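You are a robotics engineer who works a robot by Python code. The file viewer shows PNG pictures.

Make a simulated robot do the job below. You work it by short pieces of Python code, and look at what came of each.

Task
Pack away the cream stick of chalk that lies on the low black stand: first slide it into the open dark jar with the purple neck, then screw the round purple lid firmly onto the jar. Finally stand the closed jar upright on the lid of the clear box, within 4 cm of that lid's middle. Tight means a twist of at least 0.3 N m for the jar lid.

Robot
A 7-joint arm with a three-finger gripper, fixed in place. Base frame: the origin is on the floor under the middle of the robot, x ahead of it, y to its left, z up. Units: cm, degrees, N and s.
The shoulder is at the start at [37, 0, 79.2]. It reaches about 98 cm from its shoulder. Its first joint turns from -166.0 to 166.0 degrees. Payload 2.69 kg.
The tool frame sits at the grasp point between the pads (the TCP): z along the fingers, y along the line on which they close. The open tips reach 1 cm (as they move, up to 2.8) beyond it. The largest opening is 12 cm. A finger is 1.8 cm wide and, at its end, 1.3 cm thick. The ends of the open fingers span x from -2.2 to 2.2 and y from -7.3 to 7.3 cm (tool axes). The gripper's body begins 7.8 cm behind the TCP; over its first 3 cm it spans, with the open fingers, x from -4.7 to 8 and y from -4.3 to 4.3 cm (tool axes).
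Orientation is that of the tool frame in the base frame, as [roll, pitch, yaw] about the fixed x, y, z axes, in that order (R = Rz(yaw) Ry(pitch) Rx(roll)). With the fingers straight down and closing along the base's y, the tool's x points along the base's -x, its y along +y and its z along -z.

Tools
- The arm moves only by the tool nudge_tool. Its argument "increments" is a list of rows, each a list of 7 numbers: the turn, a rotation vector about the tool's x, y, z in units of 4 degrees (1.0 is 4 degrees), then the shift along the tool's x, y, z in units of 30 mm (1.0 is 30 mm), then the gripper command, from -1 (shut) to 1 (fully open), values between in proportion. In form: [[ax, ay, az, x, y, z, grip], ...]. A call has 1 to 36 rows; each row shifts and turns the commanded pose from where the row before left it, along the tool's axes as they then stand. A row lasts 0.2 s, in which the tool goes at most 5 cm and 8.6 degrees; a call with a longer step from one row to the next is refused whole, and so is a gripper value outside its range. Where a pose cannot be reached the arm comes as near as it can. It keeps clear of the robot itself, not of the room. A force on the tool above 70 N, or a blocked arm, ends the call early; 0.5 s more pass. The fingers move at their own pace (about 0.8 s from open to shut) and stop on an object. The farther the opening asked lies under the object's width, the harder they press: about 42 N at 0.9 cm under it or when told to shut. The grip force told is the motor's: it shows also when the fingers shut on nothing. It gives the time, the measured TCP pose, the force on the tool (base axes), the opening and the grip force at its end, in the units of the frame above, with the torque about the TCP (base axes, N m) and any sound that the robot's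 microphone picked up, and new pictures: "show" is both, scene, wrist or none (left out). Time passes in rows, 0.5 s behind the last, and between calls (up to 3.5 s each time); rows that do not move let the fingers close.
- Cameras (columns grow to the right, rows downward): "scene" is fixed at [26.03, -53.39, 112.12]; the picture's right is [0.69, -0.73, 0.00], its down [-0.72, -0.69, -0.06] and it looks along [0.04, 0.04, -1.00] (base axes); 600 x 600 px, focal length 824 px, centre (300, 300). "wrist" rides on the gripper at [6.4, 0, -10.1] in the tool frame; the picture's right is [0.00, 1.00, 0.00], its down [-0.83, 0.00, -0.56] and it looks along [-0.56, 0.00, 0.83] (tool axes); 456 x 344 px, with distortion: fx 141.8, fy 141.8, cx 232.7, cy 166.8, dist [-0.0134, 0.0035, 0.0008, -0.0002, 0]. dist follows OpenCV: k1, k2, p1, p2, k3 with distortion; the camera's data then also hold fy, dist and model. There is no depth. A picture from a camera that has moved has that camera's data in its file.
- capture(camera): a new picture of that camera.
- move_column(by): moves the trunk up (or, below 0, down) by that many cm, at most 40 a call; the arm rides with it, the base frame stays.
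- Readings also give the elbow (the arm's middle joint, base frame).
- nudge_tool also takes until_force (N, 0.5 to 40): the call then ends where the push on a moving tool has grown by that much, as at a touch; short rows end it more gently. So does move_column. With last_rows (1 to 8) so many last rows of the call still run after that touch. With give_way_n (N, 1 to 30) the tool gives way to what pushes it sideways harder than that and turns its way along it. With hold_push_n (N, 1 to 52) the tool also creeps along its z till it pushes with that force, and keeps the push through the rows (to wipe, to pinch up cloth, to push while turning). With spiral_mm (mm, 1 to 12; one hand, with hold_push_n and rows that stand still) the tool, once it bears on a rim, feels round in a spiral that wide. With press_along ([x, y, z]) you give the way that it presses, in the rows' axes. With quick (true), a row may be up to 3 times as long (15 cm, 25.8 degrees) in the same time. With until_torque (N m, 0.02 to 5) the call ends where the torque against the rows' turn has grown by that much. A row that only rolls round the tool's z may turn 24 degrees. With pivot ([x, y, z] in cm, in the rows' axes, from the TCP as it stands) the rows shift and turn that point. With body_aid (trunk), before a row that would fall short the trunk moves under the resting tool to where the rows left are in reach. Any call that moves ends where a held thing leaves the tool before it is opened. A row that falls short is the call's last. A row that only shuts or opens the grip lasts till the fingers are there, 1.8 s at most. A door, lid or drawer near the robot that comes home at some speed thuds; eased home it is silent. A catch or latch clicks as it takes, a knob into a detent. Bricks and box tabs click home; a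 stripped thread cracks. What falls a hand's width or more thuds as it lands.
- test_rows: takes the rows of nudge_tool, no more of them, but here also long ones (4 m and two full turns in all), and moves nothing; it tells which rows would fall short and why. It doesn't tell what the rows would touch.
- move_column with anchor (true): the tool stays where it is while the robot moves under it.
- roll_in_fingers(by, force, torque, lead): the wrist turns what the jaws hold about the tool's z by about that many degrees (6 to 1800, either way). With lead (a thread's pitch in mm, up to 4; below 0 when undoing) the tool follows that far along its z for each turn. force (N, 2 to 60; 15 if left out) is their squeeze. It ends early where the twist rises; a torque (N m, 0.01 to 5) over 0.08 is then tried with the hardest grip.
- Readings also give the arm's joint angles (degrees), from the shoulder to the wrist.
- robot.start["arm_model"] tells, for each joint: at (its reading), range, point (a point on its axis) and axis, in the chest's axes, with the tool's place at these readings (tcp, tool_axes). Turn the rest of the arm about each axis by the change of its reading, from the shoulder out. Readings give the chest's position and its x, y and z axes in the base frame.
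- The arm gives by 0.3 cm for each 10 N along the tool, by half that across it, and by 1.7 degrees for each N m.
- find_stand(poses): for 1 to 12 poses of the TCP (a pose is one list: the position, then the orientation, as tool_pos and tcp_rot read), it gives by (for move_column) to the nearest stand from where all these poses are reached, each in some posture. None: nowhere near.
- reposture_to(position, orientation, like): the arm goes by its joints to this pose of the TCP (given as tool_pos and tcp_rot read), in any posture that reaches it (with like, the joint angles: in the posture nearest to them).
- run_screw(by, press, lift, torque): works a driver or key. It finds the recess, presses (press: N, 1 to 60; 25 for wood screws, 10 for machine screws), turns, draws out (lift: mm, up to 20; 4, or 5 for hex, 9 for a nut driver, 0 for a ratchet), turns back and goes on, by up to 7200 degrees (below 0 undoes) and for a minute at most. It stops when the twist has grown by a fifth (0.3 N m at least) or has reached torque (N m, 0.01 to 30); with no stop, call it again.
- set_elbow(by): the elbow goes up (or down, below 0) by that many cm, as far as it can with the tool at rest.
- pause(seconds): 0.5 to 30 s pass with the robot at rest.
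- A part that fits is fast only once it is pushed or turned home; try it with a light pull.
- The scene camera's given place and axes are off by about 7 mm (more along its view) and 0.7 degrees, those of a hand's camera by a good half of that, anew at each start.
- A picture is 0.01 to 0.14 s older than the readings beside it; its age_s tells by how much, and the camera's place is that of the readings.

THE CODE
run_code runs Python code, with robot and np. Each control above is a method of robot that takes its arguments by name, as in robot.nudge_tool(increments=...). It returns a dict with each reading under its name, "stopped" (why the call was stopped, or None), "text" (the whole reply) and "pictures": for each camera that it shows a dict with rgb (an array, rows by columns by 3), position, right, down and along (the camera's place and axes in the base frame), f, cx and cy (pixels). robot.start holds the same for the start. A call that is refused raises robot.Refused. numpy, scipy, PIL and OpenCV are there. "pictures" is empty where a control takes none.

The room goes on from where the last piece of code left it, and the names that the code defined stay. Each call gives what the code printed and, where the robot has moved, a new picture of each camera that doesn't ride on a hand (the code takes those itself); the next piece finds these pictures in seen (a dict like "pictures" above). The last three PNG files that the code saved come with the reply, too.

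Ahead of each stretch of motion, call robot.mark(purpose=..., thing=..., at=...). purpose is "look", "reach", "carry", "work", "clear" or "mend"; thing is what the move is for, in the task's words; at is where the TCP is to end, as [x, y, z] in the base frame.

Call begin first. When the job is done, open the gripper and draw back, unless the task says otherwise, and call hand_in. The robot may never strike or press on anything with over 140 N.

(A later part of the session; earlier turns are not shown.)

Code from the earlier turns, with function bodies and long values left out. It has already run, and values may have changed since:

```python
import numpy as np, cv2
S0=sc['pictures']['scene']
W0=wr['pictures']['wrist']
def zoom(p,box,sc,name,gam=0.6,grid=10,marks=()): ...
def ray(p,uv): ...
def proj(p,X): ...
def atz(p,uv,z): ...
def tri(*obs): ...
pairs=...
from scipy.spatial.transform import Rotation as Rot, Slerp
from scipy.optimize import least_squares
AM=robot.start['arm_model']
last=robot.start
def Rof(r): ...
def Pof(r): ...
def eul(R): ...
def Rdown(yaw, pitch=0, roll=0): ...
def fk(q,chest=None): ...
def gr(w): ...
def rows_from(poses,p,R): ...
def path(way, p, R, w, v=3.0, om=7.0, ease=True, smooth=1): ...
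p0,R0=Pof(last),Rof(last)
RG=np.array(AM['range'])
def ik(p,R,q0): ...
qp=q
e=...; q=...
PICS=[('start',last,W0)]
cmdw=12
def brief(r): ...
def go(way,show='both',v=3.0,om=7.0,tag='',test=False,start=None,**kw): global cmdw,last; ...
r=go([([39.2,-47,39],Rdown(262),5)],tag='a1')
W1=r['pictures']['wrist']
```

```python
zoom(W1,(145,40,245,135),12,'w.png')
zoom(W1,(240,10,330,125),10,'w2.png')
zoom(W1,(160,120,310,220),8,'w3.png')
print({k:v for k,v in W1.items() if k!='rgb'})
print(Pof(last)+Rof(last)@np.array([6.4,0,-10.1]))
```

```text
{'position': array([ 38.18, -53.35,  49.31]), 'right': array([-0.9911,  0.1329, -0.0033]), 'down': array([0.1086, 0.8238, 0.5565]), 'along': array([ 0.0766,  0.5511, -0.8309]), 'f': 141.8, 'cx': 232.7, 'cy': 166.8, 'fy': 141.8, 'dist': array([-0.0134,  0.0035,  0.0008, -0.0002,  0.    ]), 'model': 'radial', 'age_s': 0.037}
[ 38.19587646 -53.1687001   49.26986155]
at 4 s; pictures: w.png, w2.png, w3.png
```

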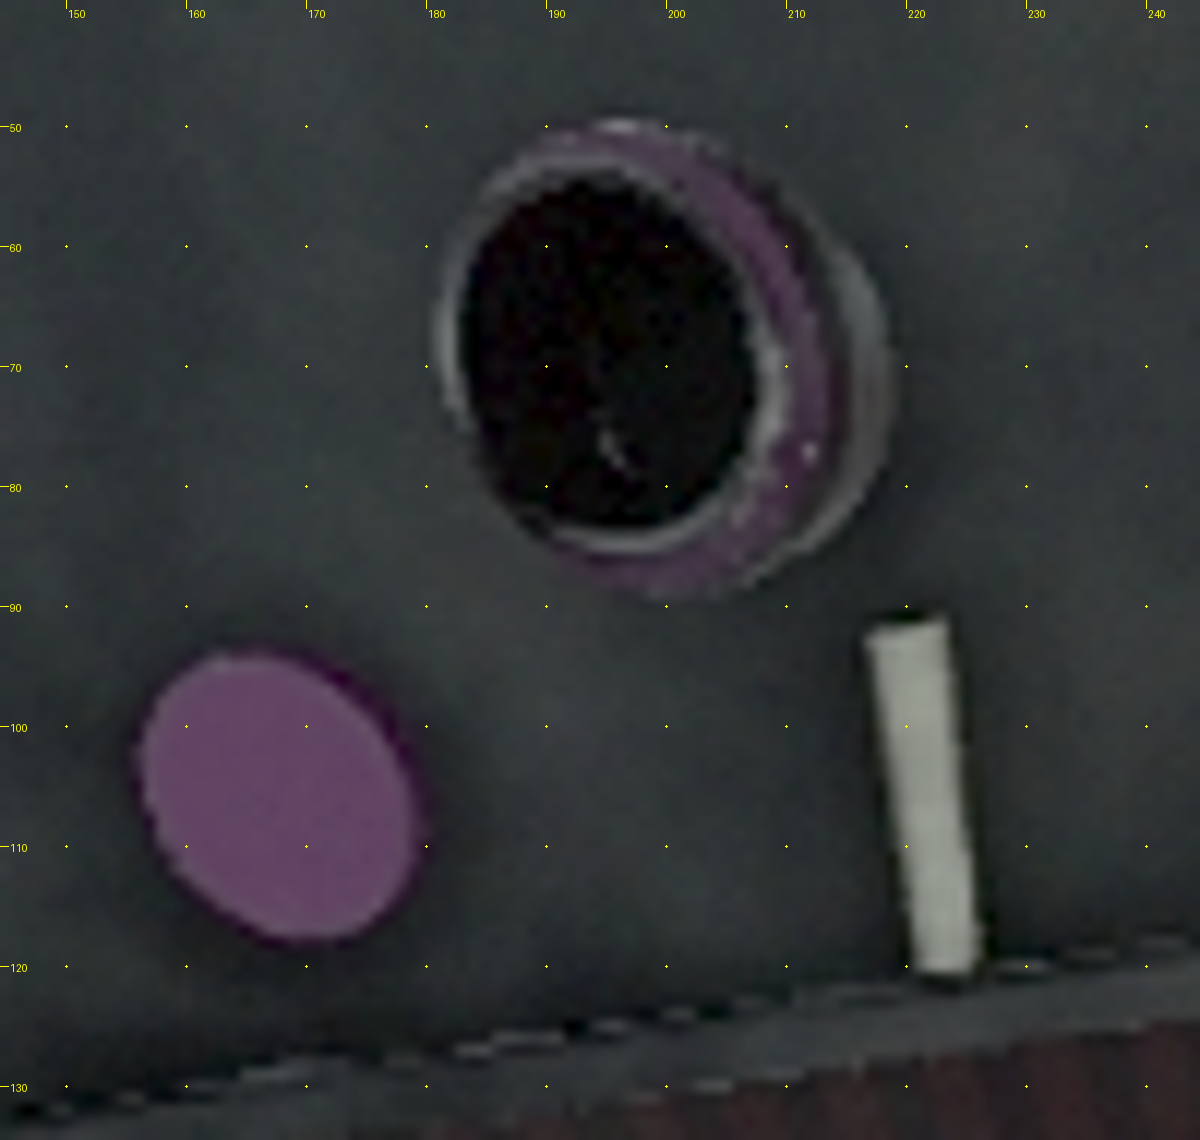

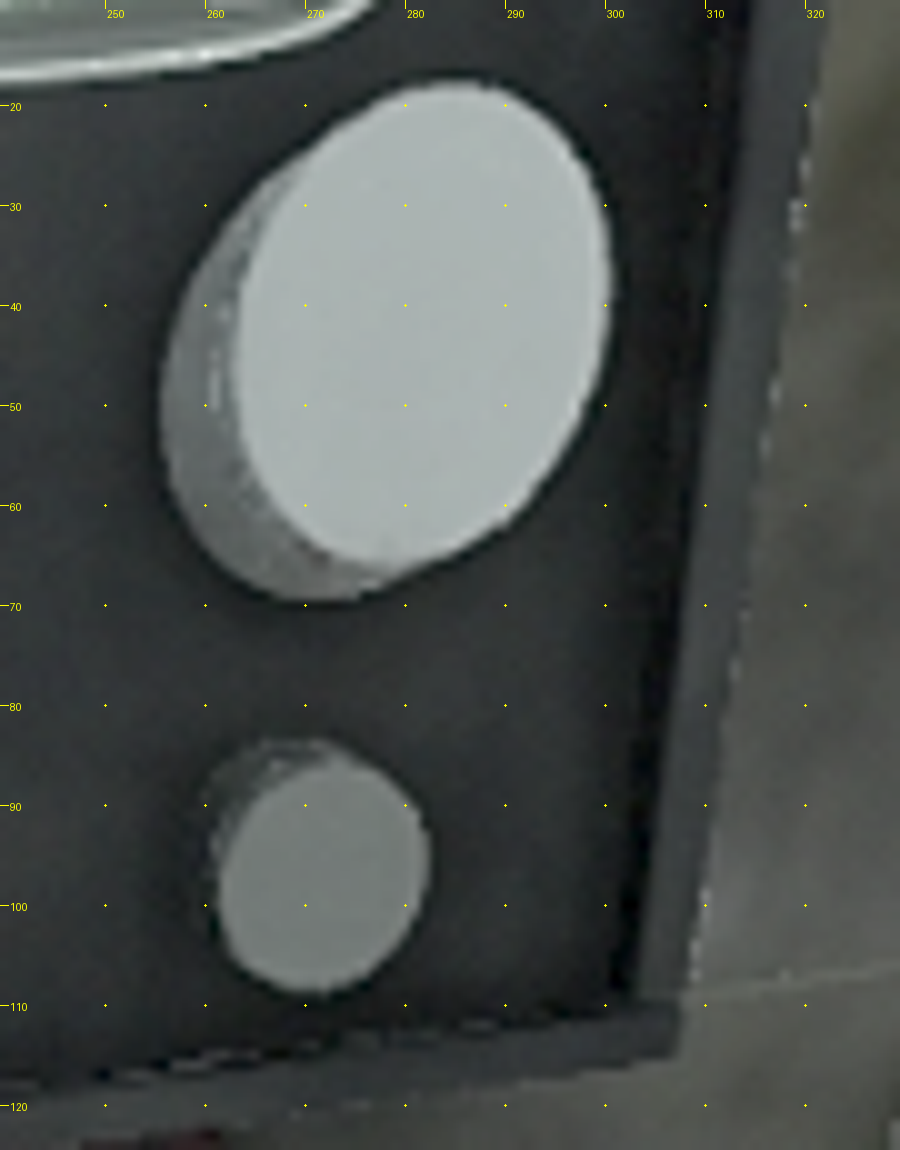

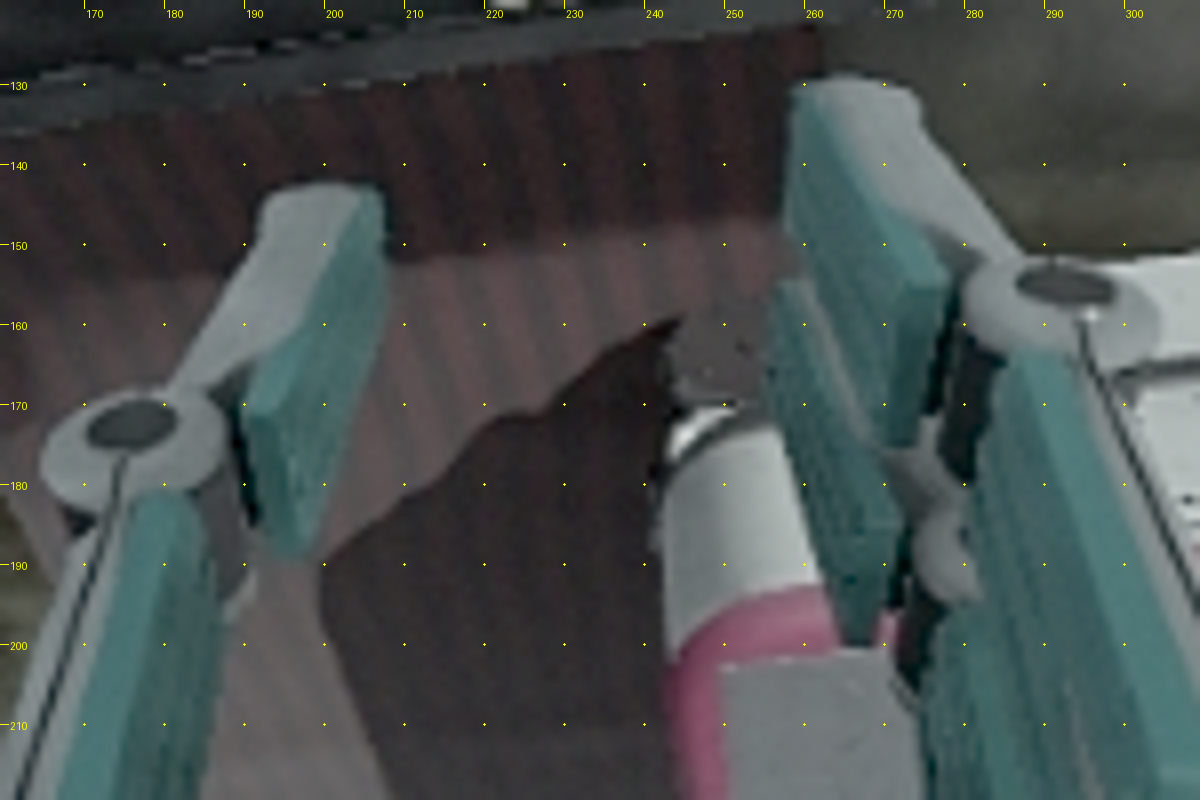

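```python
from scipy.ndimage import map_coordinates, gaussian_filter
def circ(c,r,n=72):
    a=np.linspace(0,2*np.pi,n,endpoint=False);return np.array(c)+r*np.c_[np.cos(a),np.sin(a),0*a]
def fitcirc(p,uv,z,r,sign,chan=None,rng=2.5,sel=None):
    im=p['rgb'].astype(float)
    g=im.mean(2) if chan is None else im@np.array(chan)
    c=atz(p,uv,z)
    for it in range(3):
        P=proj(p,circ(c,r));T=np.roll(P,-1,0)-np.roll(P,1,0);N=np.c_[T[:,1],-T[:,0]];N/=np.linalg.norm(N,axis=1)[:,None]
        if np.sum(N*(P-P.mean(0)))<0:N=-N
        s=np.arange(-rng,rng+.01,.1);E=[]
        for i,(a,n) in enumerate(zip(P,N)):
            if sel is not None and not sel(a):continue
            f=lambda o:map_coordinates(g,[(a[1]+(s+o)*n[1]),(a[0]+(s+o)*n[0])],order=1)
            d=(f(-.6)-f(.6))*sign;E.append(a+n*s[np.argmax(d)])
        X=np.array([atz(p,e,z) for e in E])
        so=least_squares(lambda v:np.hypot(X[:,0]-v[0],X[:,1]-v[1])-v[2],[c[0],c[1],r],loss='cauchy',f_scale=.04)
        c=np.array([so.x[0],so.x[1],z]);r=so.x[2];rng=min(rng,1.8)
    return proj(p,c)[0],r/(p['position'][2]-z),np.array(E),np.median(abs(so.fun))
OBJ={'lid':(24,1.95,1),'mouth':(30.5,1.45,-1),'white':(27.2,2.35,1),'grey':(26.3,1.7,1)}
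CAM={'S0':S0,'W0':W0,'W1':W1};OBS=[]
def addobs(cn,d,**kw):
    mk=[]
    for k,uv in d.items():
        if k in OBJ:
            c,ar,E,e=fitcirc(CAM[cn],uv,*OBJ[k],**kw);OBS.append((cn,k,c,ar));mk+=list(E);print(cn,k,c.round(2),round(ar*(CAM[cn]['position'][2]-OBJ[k][0]),3),round(e,3))
        else: OBS.append((cn,k,np.array(uv),None))
    return mk
m0=addobs('S0',{k:pairs[k][0] for k in list(OBJ)+['chalk_far','chalk_near','green','smallcap']}|{'corner':(224.5,302)})
m1=addobs('W0',{k:pairs[k][1] for k in list(OBJ)+['chalk_far','green','smallcap','corner']})
m2=addobs('W1',{'lid':(167.7,106.3),'mouth':(195.3,69.5),'white':(281,43.5),'grey':(272,97.6),'chalk_far':(220,91.7),'chalk_near':(223.3,120.3),'corner':(307.3,114.8)})
def corr(p,e):
    Rm=np.c_[p['right'],p['down'],p['along']];q=dict(p)
    q['position']=np.array(p['position'])+Rm@e[:3];Rm=Rm@Rot.from_rotvec(np.radians(e[3:6])).as_matrix()
    q['right'],q['down'],q['along']=Rm.T;return q
def BA(extra=None):
    names=sorted({o[1] for o in OBS});ws=[c for c in CAM if c[0]=='W']
    x0=[np.zeros(12+6*len(ws))]
    for n in names: x0.append(np.r_[tri(*[(CAM[o[0]],o[2]) for o in OBS if o[1]==n])[0],OBJ.get(n,(0,1))[1]])
    x0=np.concatenate(x0);k0=12+6*len(ws)
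    def un(x):
        C={'S0':corr(S0,x[:6])}
        for i,w in enumerate(ws):C[w]=corr(CAM[w],x[6:12]+x[12+6*i:18+6*i])
        return C,{n:x[k0+4*i:k0+4*i+4] for i,n in enumerate(names)}
    def f(x):
        C,X=un(x);res=[x[:6]/[.5,.5,.8,.5,.5,.5],x[6:12]/[.25,.25,.35,.3,.3,.3],x[12:k0]/np.tile([.06]*3+[.15]*3,len(ws))]
        for cn,n,uv,ar in OBS:
            res.append((proj(C[cn],X[n][:3])[0]-uv)/(.25 if ar else .8))
            if ar: res.append([(X[n][3]/(C[cn]['position'][2]-X[n][2])-ar)*C[cn]['f']/.25])
            else: res.append([X[n][3]-1])
        if extra: res.append(extra(x,C,X))
        return np.concatenate(res)
    s=least_squares(f,x0,loss='soft_l1');C,X=un(s.x);sd=np.sqrt(np.diag(np.linalg.inv(s.jac.T@s.jac)))
    print('cost',round(s.cost,1),'scene',s.x[:6].round(2),'wrist',s.x[6:12].round(2),sd[6:12].round(2))
    for i,n in enumerate(names):print(n,X[n].round(2),sd[k0+4*i:k0+4*i+3].round(2))
    return s.x,C,X
xb,CC,XX=BA()
zoom(S0,(280,135,460,360),5,'s.png',marks=m0);zoom(W0,(120,60,220,180),8,'w.png',marks=m1);zoom(W1,(145,10,310,135),7,'w2.png',marks=m2)
```

```text
S0 lid [421.92 167.96] 1.985 0.021
S0 mouth [408.95 239.44] 1.476 0.024
S0 white [341.   328.31] 2.362 0.03
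S0 grey [301.04 280.54] 1.667 0.028
W0 lid [189.61 155.43] 1.904 0.038
W0 mouth [160.25 141.12] 1.408 0.045
W0 white [147.01  90.9 ] 2.263 0.037
W0 grey [177.78  93.86] 1.594 0.026
W1 lid [167.69 106.43] 1.847 0.02
W1 mouth [195.18  69.71] 1.384 0.025
W1 white [281.46  43.67] 2.187 0.02
W1 grey [271.75  97.71] 1.518 0.017
cost 5.1 scene [ 0.45 -0.07  0.18 -0.12  0.5  -0.64] wrist [ 0.02 -0.09 -0.16  0.07 -0.08  0.2 ] [0.15 0.23 0.3  0.24 0.23 0.34]
chalk_far [ 40.78 -51.01  21.36   1.  ] [0.18 0.18 0.77]
chalk_near [ 41.12 -45.95  20.97   1.  ] [0.21 0.21 1.07]
corner [ 24.88 -44.66  20.82   1.  ] [0.21 0.21 0.74]
green [ 47.3  -70.29  34.21   1.  ] [0.25 0.32 0.54]
grey [ 32.32 -49.25  23.84   1.71] [0.15 0.16 0.46]
lid [ 50.82 -50.04  21.59   2.03] [0.19 0.16 0.53]
mouth [ 42.65 -54.46  28.67   1.51] [0.14 0.17 0.47]
smallcap [ 45.13 -60.74  27.99   1.  ] [0.21 0.24 0.62]
white [ 31.51 -55.82  25.36   2.4 ] [0.17 0.2  0.45]
at 4 s; pictures: s.png, w.png, w2.png
```

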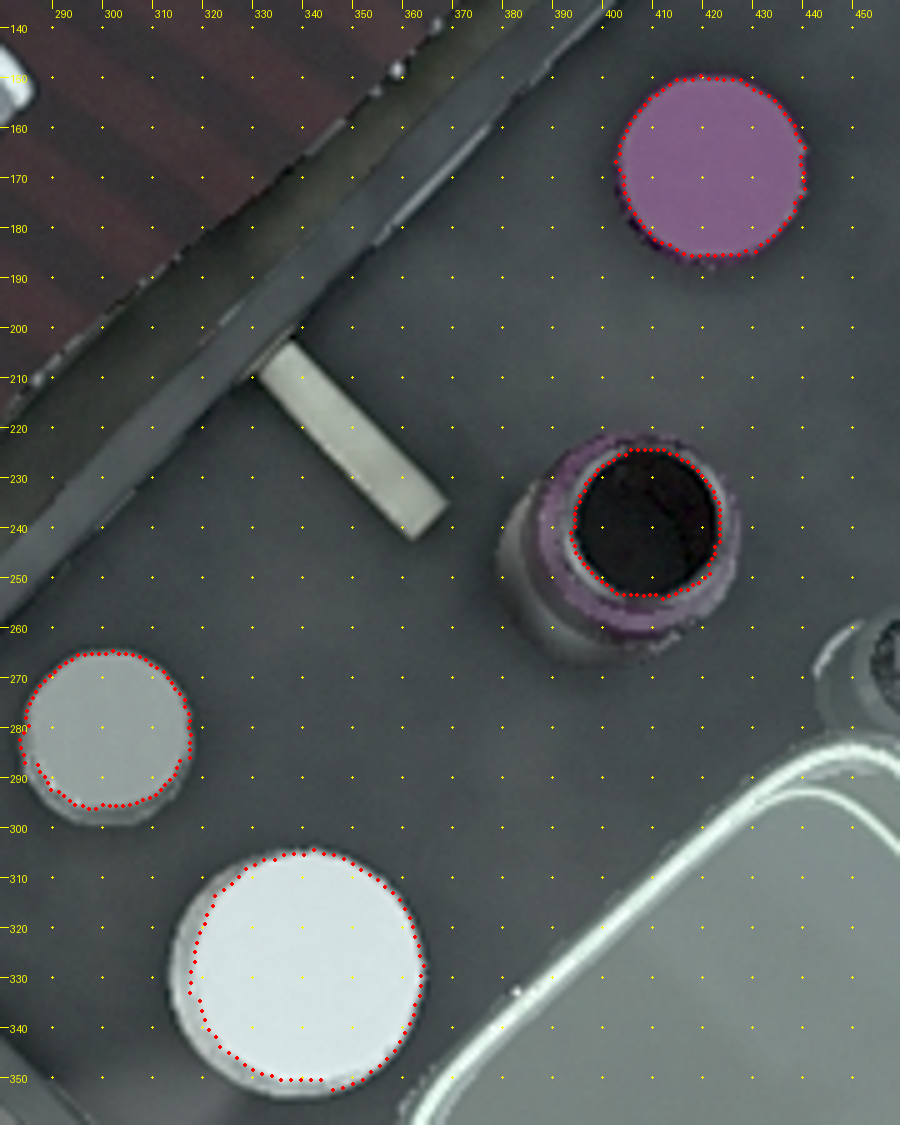

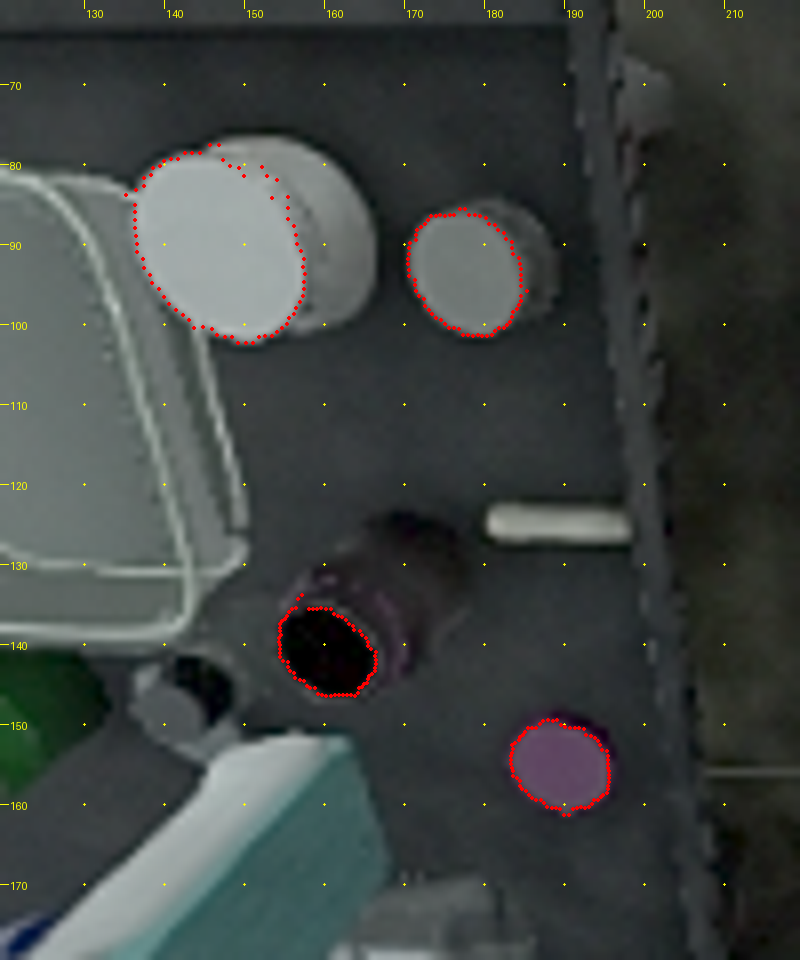

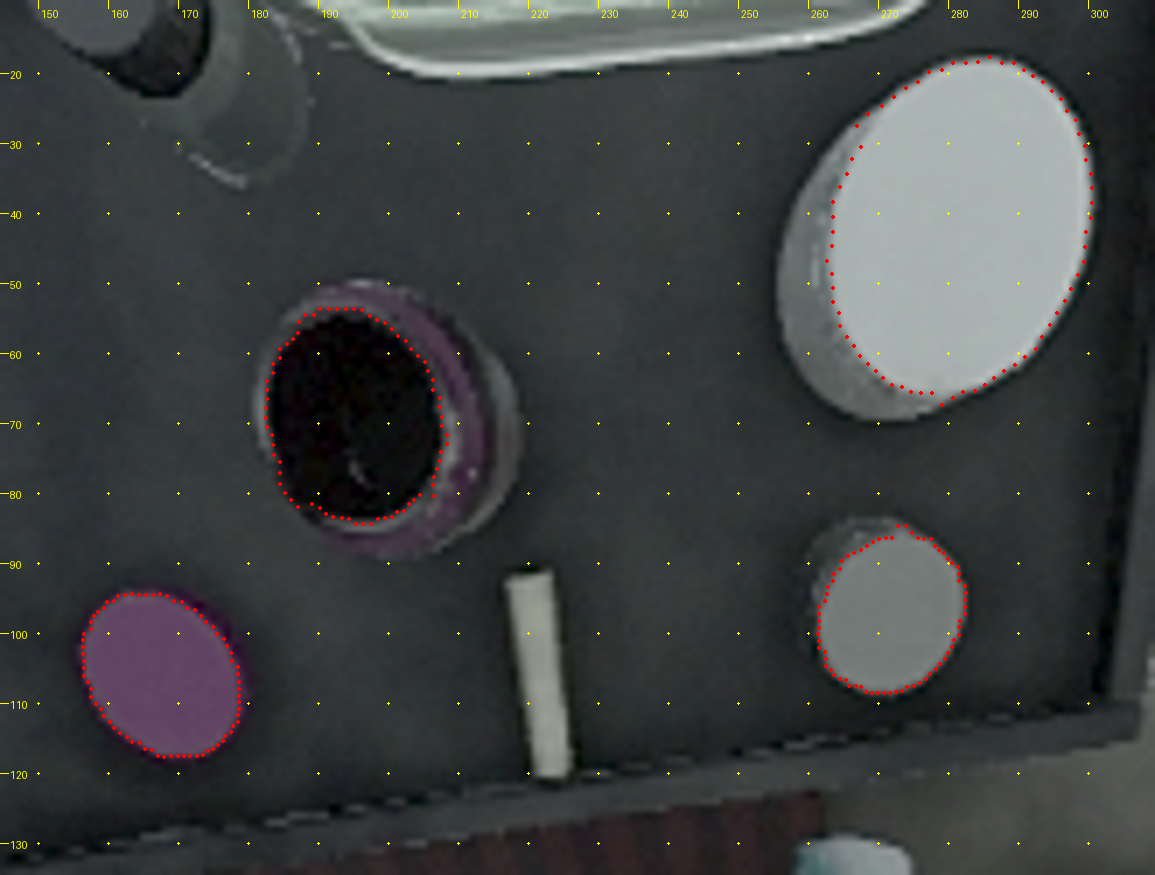

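```python
robot.mark(purpose='reach',thing='cream stick of chalk',at=[40.85,-50.1,23.3])
r=go([([40.7,-49.6,33],Rdown(266),3.6),([40.85,-50.0,28.5],Rdown(266),3.4)],tag='a2',v=2.2)
W2=r['pictures']['wrist'];CAM['W2']=W2
c2=corr(W2,xb[6:12])
pred={k:proj(c2,XX[k][:3])[0] for k in XX};print(pred)
zoom(W2,(0,0,456,344),3,'w.png',grid=20,marks=pred.values())
zoom(W2,(190,90,290,190),11,'w2.png',marks=pred.values())
print(W2['position'],Pof(last)+Rof(last)@np.array([6.4,0,-10.1]))
```

```text
time_s: 6.1
tool_pos: [40.91, -50.24, 28.53]
tcp_rot: [179.6, 0.0, -93.9]
wrist_force: [0.2, -0.4, 0.6]
wrist_torque: [-0.01, 0.0, -0.01]
opening: 3.32
gripper_force: 0.1
joint angles: [101.2, 78.2, 20.8, 92.0, -64.0, 23.0, -120.8]
elbow: [30.58, -38.63, 83.55]
joints allow a turn about the tool's z of: [360.0, -60.0]
trunk travel left (down, up): [-8.9, 49.7]
chest position: [37.08, -0.11, 79.0]
chest axes: [[1.0, 0.0, -0.001], [0.0, 1.0, 0.001], [0.001, -0.001, 1.0]]
{'chalk_far': array([233.16212119, 128.30323321]), 'chalk_near': array([233.07550502, 161.17655175]), 'corner': array([341.13762907, 161.61307276]), 'green': array([ 913.08517165, 1356.9453168 ]), 'grey': array([307.07825414, 145.44528947]), 'lid': array([156.82526511, 141.46107337]), 'mouth': array([204.10662254, 116.07616509]), 'smallcap': array([135.07250362, -12.44642597]), 'white': array([343.03566443,  79.51904376])}
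[ 40.61 -56.67  38.72] [ 40.54504959 -56.62997519  38.62975387]
at 6 s; pictures: scene, w.png, w2.png
```

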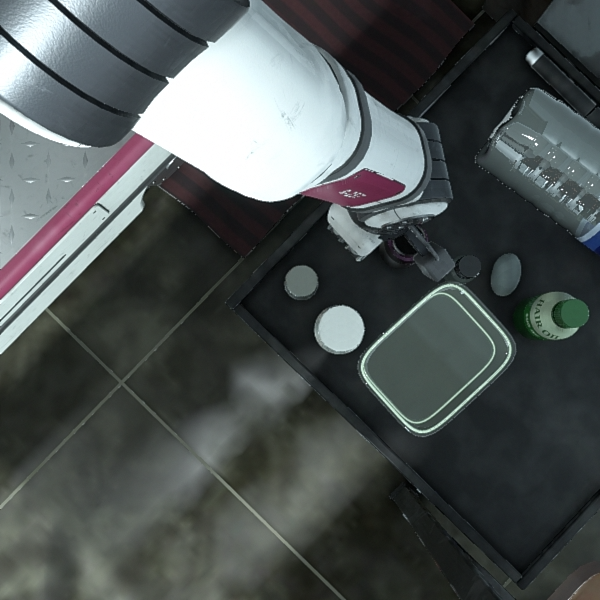

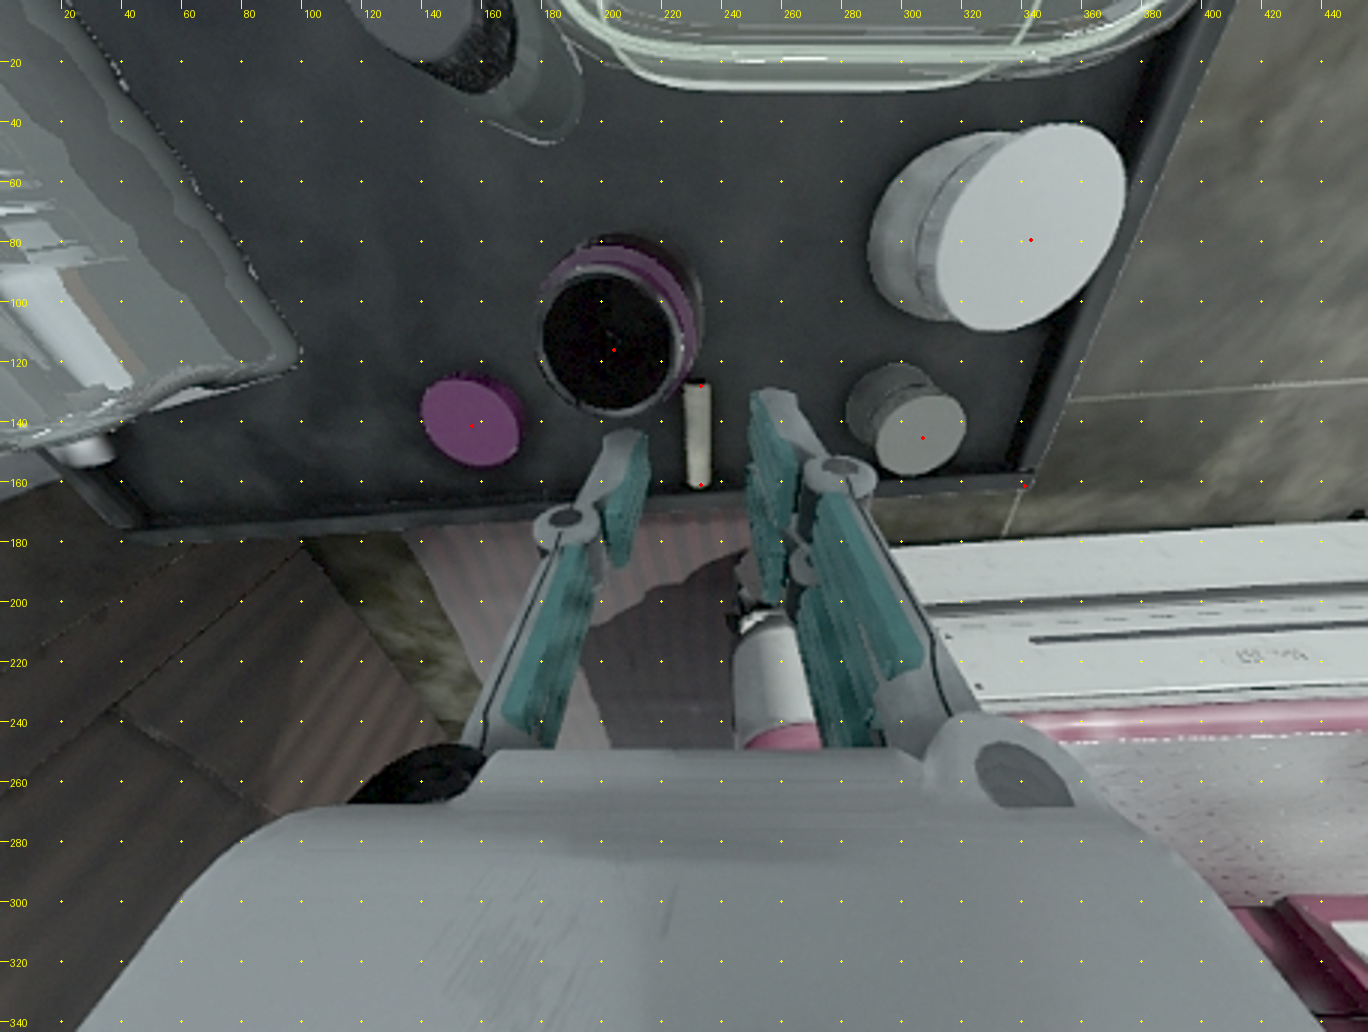

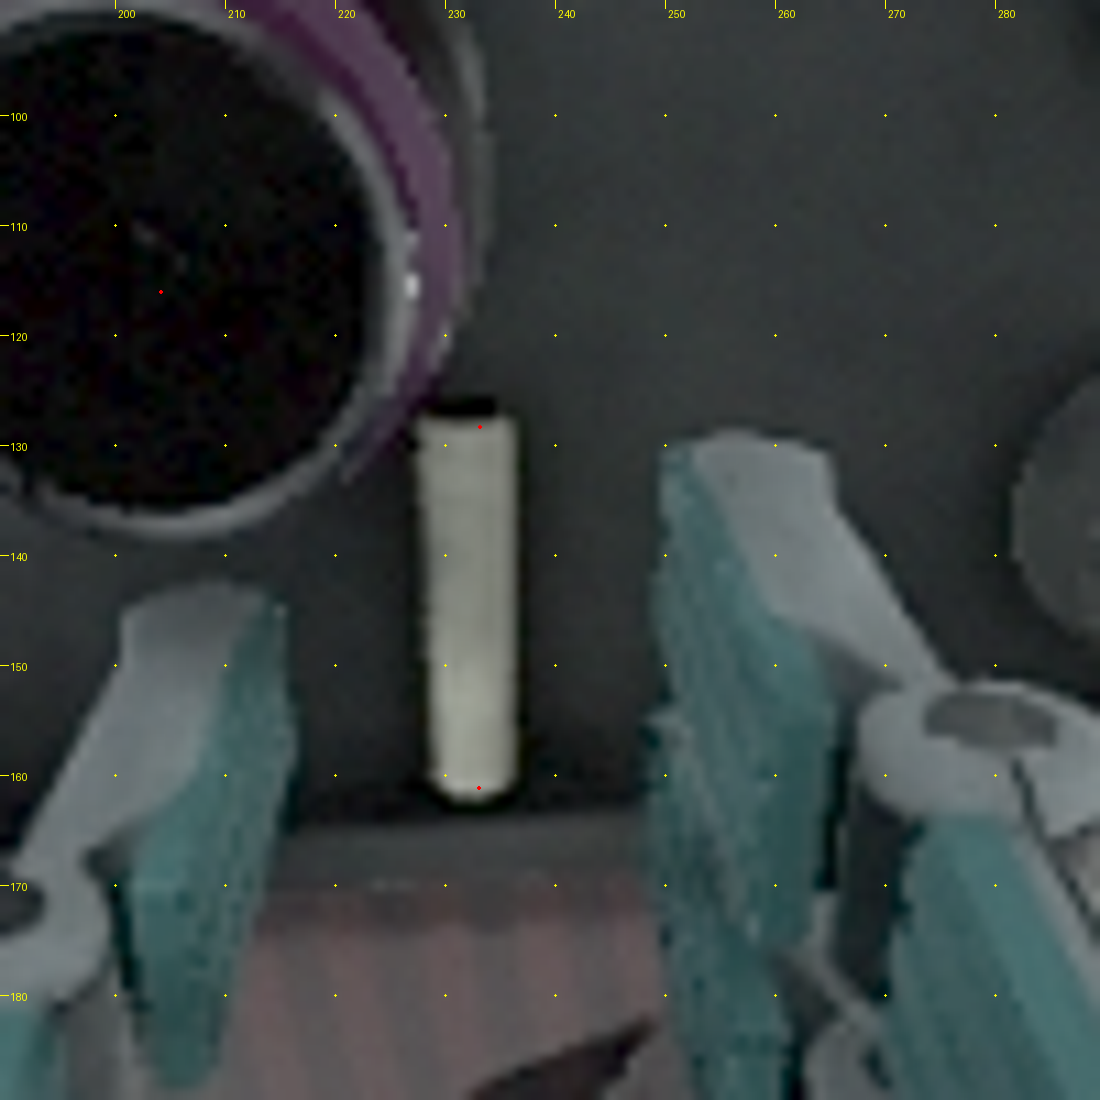

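```python
for k in OBJ: OBJ[k]=(XX[k][2],XX[k][3],OBJ[k][2])
m=addobs('W2',{k:pred[k] for k in OBJ}|{'chalk_far':(232,128),'chalk_near':(232.4,162),'corner':(343.5,162)},rng=3)
xb,CC,XX=BA()
zoom(W2,(130,30,390,180),5,'w.png',marks=m)
# dead-reckoned pose
r1=PICS[1][1]
Rc=Rdown(262)@Rof(r1).T@Rdown(266);pc=np.array([39.2,-47,39])+Rdown(262)@Rof(r1).T@(np.array([40.85,-50,28.5])-Pof(r1))
print(pc,eul(Rc))
Mc=np.array([[0,1,0],[-.83,0,-.56],[-.56,0,.83]]).T;Mc=Rot.from_matrix(Mc).as_matrix()
def toolfromcam(W):
    R=np.c_[W['right'],W['down'],W['along']]@Mc.T;return W['position']-R@np.array([6.4,0,-10.1]),R
for t,r,W in PICS:
    a,b=toolfromcam(W);print(t,a.round(2),eul(b),r['tool_pos'],r['tcp_rot'],fk(r['joint angles'])[0].round(2),eul(fk(r['joint angles'])[1]))
WT=dict(W2);WT.update(position=np.array([6.4,0,-10.1]),right=Mc[:,0],down=Mc[:,1],along=Mc[:,2])
def atx(p,uv,x,k=0):
    o,d=ray(p,uv);return (o+d*(x-o[k])/d[k]).round(2)
for wt in (WT,corr(WT,xb[6:12])):
    print(atx(wt,(215.3,144),.8),atx(wt,(249.5,130),2.1),atx(wt,(248,154),-.5),atx(wt,(216.3,158),-.8))
```

```text
W2 lid [156.42 141.23] 2.005 0.025
W2 mouth [202.55 115.25] 1.512 0.023
W2 white [341.89  79.26] 2.364 0.013
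W2 grey [306.37 145.26] 1.661 0.021
cost 8.3 scene [ 0.45 -0.04  0.07 -0.12  0.51 -0.73] wrist [ 0.08 -0.1  -0.13  0.15 -0.12  0.09] [0.15 0.22 0.29 0.23 0.23 0.27]
chalk_far [ 40.84 -51.02  21.15   1.  ] [0.14 0.15 0.5 ]
chalk_near [ 41.12 -45.99  21.13   1.  ] [0.14 0.16 0.49]
corner [ 24.86 -44.77  21.09   1.  ] [0.17 0.18 0.43]
green [ 47.38 -70.34  34.12   1.  ] [0.22 0.23 0.47]
grey [ 32.32 -49.27  23.74   1.7 ] [0.13 0.14 0.36]
lid [ 50.87 -50.04  21.45   2.03] [0.14 0.14 0.39]
mouth [ 42.7  -54.48  28.52   1.53] [0.13 0.14 0.36]
smallcap [ 45.18 -60.77  27.88   1.  ] [0.2  0.19 0.54]
white [ 31.51 -55.86  25.27   2.4 ] [0.15 0.16 0.35]
[ 40.85015973 -50.14924878  28.31900262] [179.7, 0.02, -93.9]
start [ 34.65 -35.92  52.36] [179.91, -0.32, -179.9] [34.78, -35.84, 52.22] [180.0, 0.0, 180.0] [ 34.85 -35.87  52.47] [-179.98, 0.08, -179.98]
a1 [ 39.06 -47.05  39.19] [-179.81, -0.2, -97.64] [39.15, -46.84, 39.17] [-179.7, 0.0, -98.1] [ 39.19 -46.93  39.37] [-179.64, -0.03, -97.99]
a2 [ 40.95 -50.32  28.59] [179.65, -0.25, -93.59] [40.91, -50.24, 28.53] [179.6, 0.0, -93.9] [ 41.06 -50.22  28.75] [179.84, -0.07, -93.89]
[ 0.8  -1.61  1.98] [2.1  1.48 2.09] [-0.5   1.54  2.43] [-0.8  -1.64  2.15]
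[ 0.8  -1.61  2.35] [2.1  1.61 2.57] [-0.5   1.63  2.73] [-0.8  -1.63  2.43]
at 6 s; pictures: w.png
```

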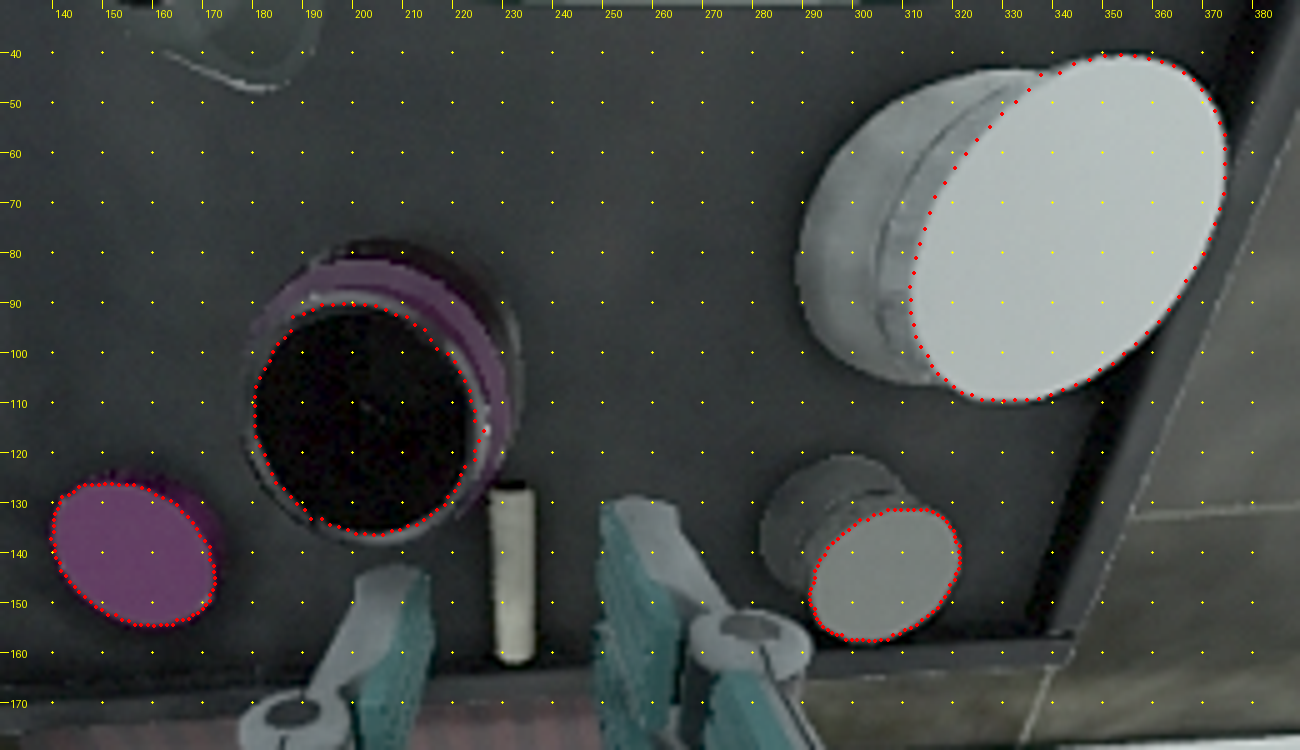

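```python
def est(r):
    # mean of the pose reading and the pose that comes with the wrist picture
    p,R=Pof(r),Rof(r)
    if 'wrist' in r['pictures']:
        a,b=toolfromcam(r['pictures']['wrist']);b=b@Rot.from_euler('y',-.25,degrees=True).as_matrix()
        a=r['pictures']['wrist']['position']-b@np.array([6.4,0,-10.1])
        p=(p+a)/2;R=Rot.from_matrix([R,b]).mean().as_matrix()
    return p,R
def do(poses,start,tag='',**kw):
    global last,cmdw,CMD
    rows=rows_from(poses,*start)
    r=robot.nudge_tool(increments=rows,show='both',**kw);last=r;cmdw=poses[-1][2];CMD=(np.array(poses[-1][0],float),poses[-1][1])
    PICS.append((tag,r,r['pictures']['wrist']));print(r['text']);e=est(r);print('est',e[0].round(2),eul(e[1]));return r
st=(np.array([40.93,-50.24,28.55]),Rot.from_euler('xyz',[179.7,0,-93.85],degrees=True).as_matrix())
print(est(last)[0],eul(est(last)[1]))
Rg=Rdown(266.5)
poses=[([40.9,-50.1,z],Rg,2.7) for z in (27.5,26,24.6,23.7)]+[([40.9,-50.1,z],Rg,2.7) for z in np.arange(23.5,22.45,-.15)]
poses.append((np.array(poses[-1][0])+[0,0,.2],Rg,2.7))
robot.mark(purpose='reach',thing='cream stick of chalk',at=[40.9,-50.1,22.9])
r=do(poses,st,'down',until_force=2.5,last_rows=1)
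zoom(r['pictures']['wrist'],(150,100,310,230),8,'w.png')
```

```text
[ 40.92943655 -50.25937921  28.5749933 ] [179.62, -0.0, -93.74]
time_s: 10.6
tool_pos: [40.67, -50.02, 22.91]
tcp_rot: [-180.0, -0.2, -93.6]
wrist_force: [-0.2, 0.3, -0.1]
wrist_torque: [0.0, 0.0, 0.0]
opening: 2.71
gripper_force: 0.1
joint angles: [100.8, 85.4, 19.8, 85.9, -67.1, 21.4, -120.2]
elbow: [30.85, -39.09, 78.57]
joints allow a turn about the tool's z of: [360.0, -50.0]
a touch in row 11; it went on from row 13
trunk travel left (down, up): [-8.7, 49.9]
chest position: [37.07, -0.11, 78.86]
chest axes: [[1.0, 0.0, -0.001], [0.0, 1.0, 0.001], [0.001, -0.001, 1.0]]
est [ 40.7  -50.06  23.01] [179.98, -0.23, -93.43]
at 11 s; pictures: scene, w.png
```

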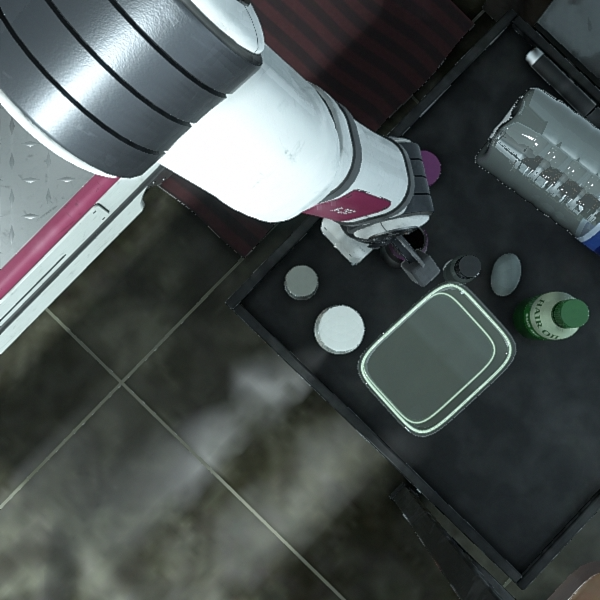

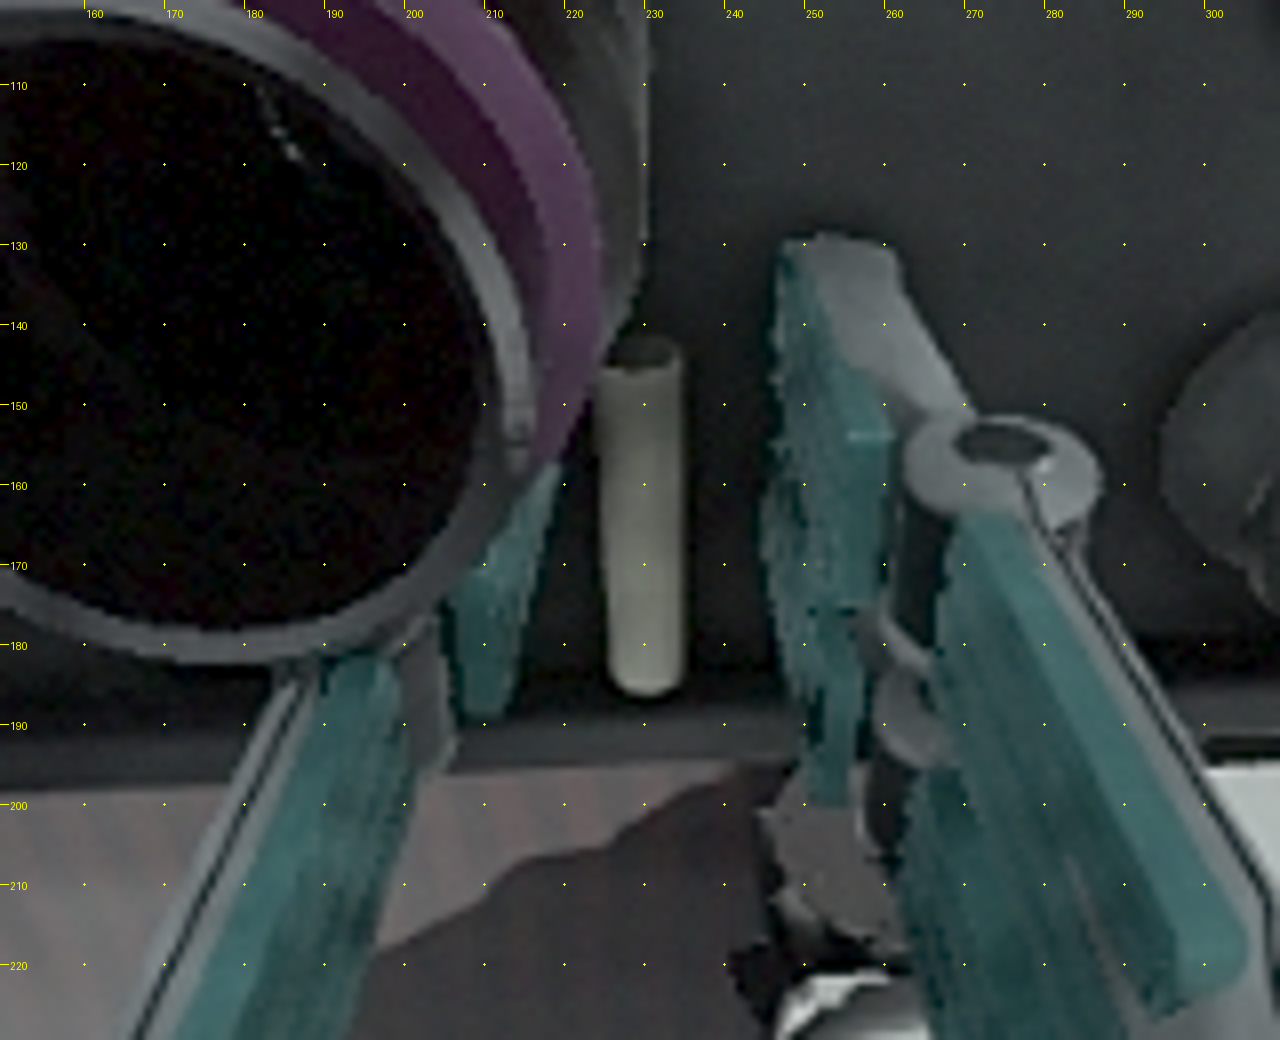

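```python
W3=last['pictures']['wrist'];CAM['W3']=W3
st=est(last)
robot.mark(purpose='reach',thing='cream stick of chalk',at=[40.9,-50.1,23.0])
pg=st[0]+[.22,-.04,-.03]
r=do([(pg,st[1],1.8),(pg,st[1],.6),(pg,st[1],.6)],st,'grip')
zoom(r['pictures']['wrist'],(120,90,310,230),7,'w.png')
def ins_plan(az,pit,mouth,st,cz=2.35,w=.6):
    Ri=Rdown(az,pit);o=np.array([0,0,cz]);c0=st[0]+st[1]@o
    cI=mouth+Ri[:,0]*2.65
    cA=cI+Ri[:,0]*3.0
    sl=Slerp([0,1],Rot.from_matrix([st[1],Ri]))
    way=[(c0+[0,0,3.5],st[1],w),([41,-49.9,31.5],sl(.55).as_matrix(),w),([41.4,-51.5,34.6],sl(.85).as_matrix(),w),(cA,Ri,w)]
    return [(p-R@o,R,w) for p,R,w in path(way,c0,st[1],w,v=2.2,om=6)],cI-Ri@o
mouth=np.array([42.7,-54.48,28.5])
for az in (225,235,245):
    ps,pI=ins_plan(az,76,mouth,est(last));q=np.array(last['joint angles']);mx=0
    for a in ps:
        q1,e=ik(a[0],a[1],q);mx=max(mx,abs(q1-q).max());q=q1
    print(az,len(ps),robot.test_rows(increments=rows_from(ps+[(pI,ps[-1][1],.6)],*est(last)))['text'],q.round(0),mx,np.round(fk(q)[2][3:6],1).tolist())
print('wall',[atz(CC['S0'],(537,22),z).round(1) for z in (0,10)],[atz(CC['W1'],(75,132),z).round(1) for z in (0,10)])
```

```text
time_s: 11.5
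tool_pos: [40.84, -50.15, 23.01]
tcp_rot: [179.8, 0.0, -93.3]
wrist_force: [-0.4, 0.0, -0.1]
mean force: [-0.29, -0.21, 0.18]
wrist_torque: [-0.03, 0.0, 0.04]
opening: 1.09
gripper_force: 22.7
joint angles: [100.6, 85.6, 20.0, 85.5, -66.8, 21.9, -120.4]
elbow: [30.88, -38.87, 78.46]
joints allow a turn about the tool's z of: [360.0, -50.0]
trunk travel left (down, up): [-8.7, 49.9]
chest position: [37.07, -0.11, 78.86]
chest axes: [[1.0, 0.0, -0.001], [0.0, 1.0, 0.001], [0.001, -0.001, 1.0]]
est [ 40.92 -50.17  23.07] [179.82, -0.01, -93.26]
225 17 every row is in reach [ 11. 118. -58.  88.  -5.  23. -47.] 19.981747604636485 [[69.4, -9.7, 58.8], [68.6, -19.1, 51.7], [59.5, -37.7, 40.2]]
235 17 every row is in reach [  22.  105.  -40.   95.   97.  -33. -166.] 72.17173602007247 [[70.5, -16.4, 66.3], [68.2, -23.4, 57.1], [56.3, -35.0, 40.3]]
245 16 every row is in reach [   9.  118.  -51.  101.   80.  -19. -136.] 20.59586852216967 [[69.6, -8.3, 58.5], [66.2, -16.9, 51.2], [52.7, -33.0, 40.3]]
wall [array([ 82.8, -46.5,   0. ]), array([ 77.7, -47.1,  10. ])] [array([ 97.8, -43.8,   0. ]), array([ 85.7, -45.7,  10. ])]
at 12 s; pictures: scene, w.png
```

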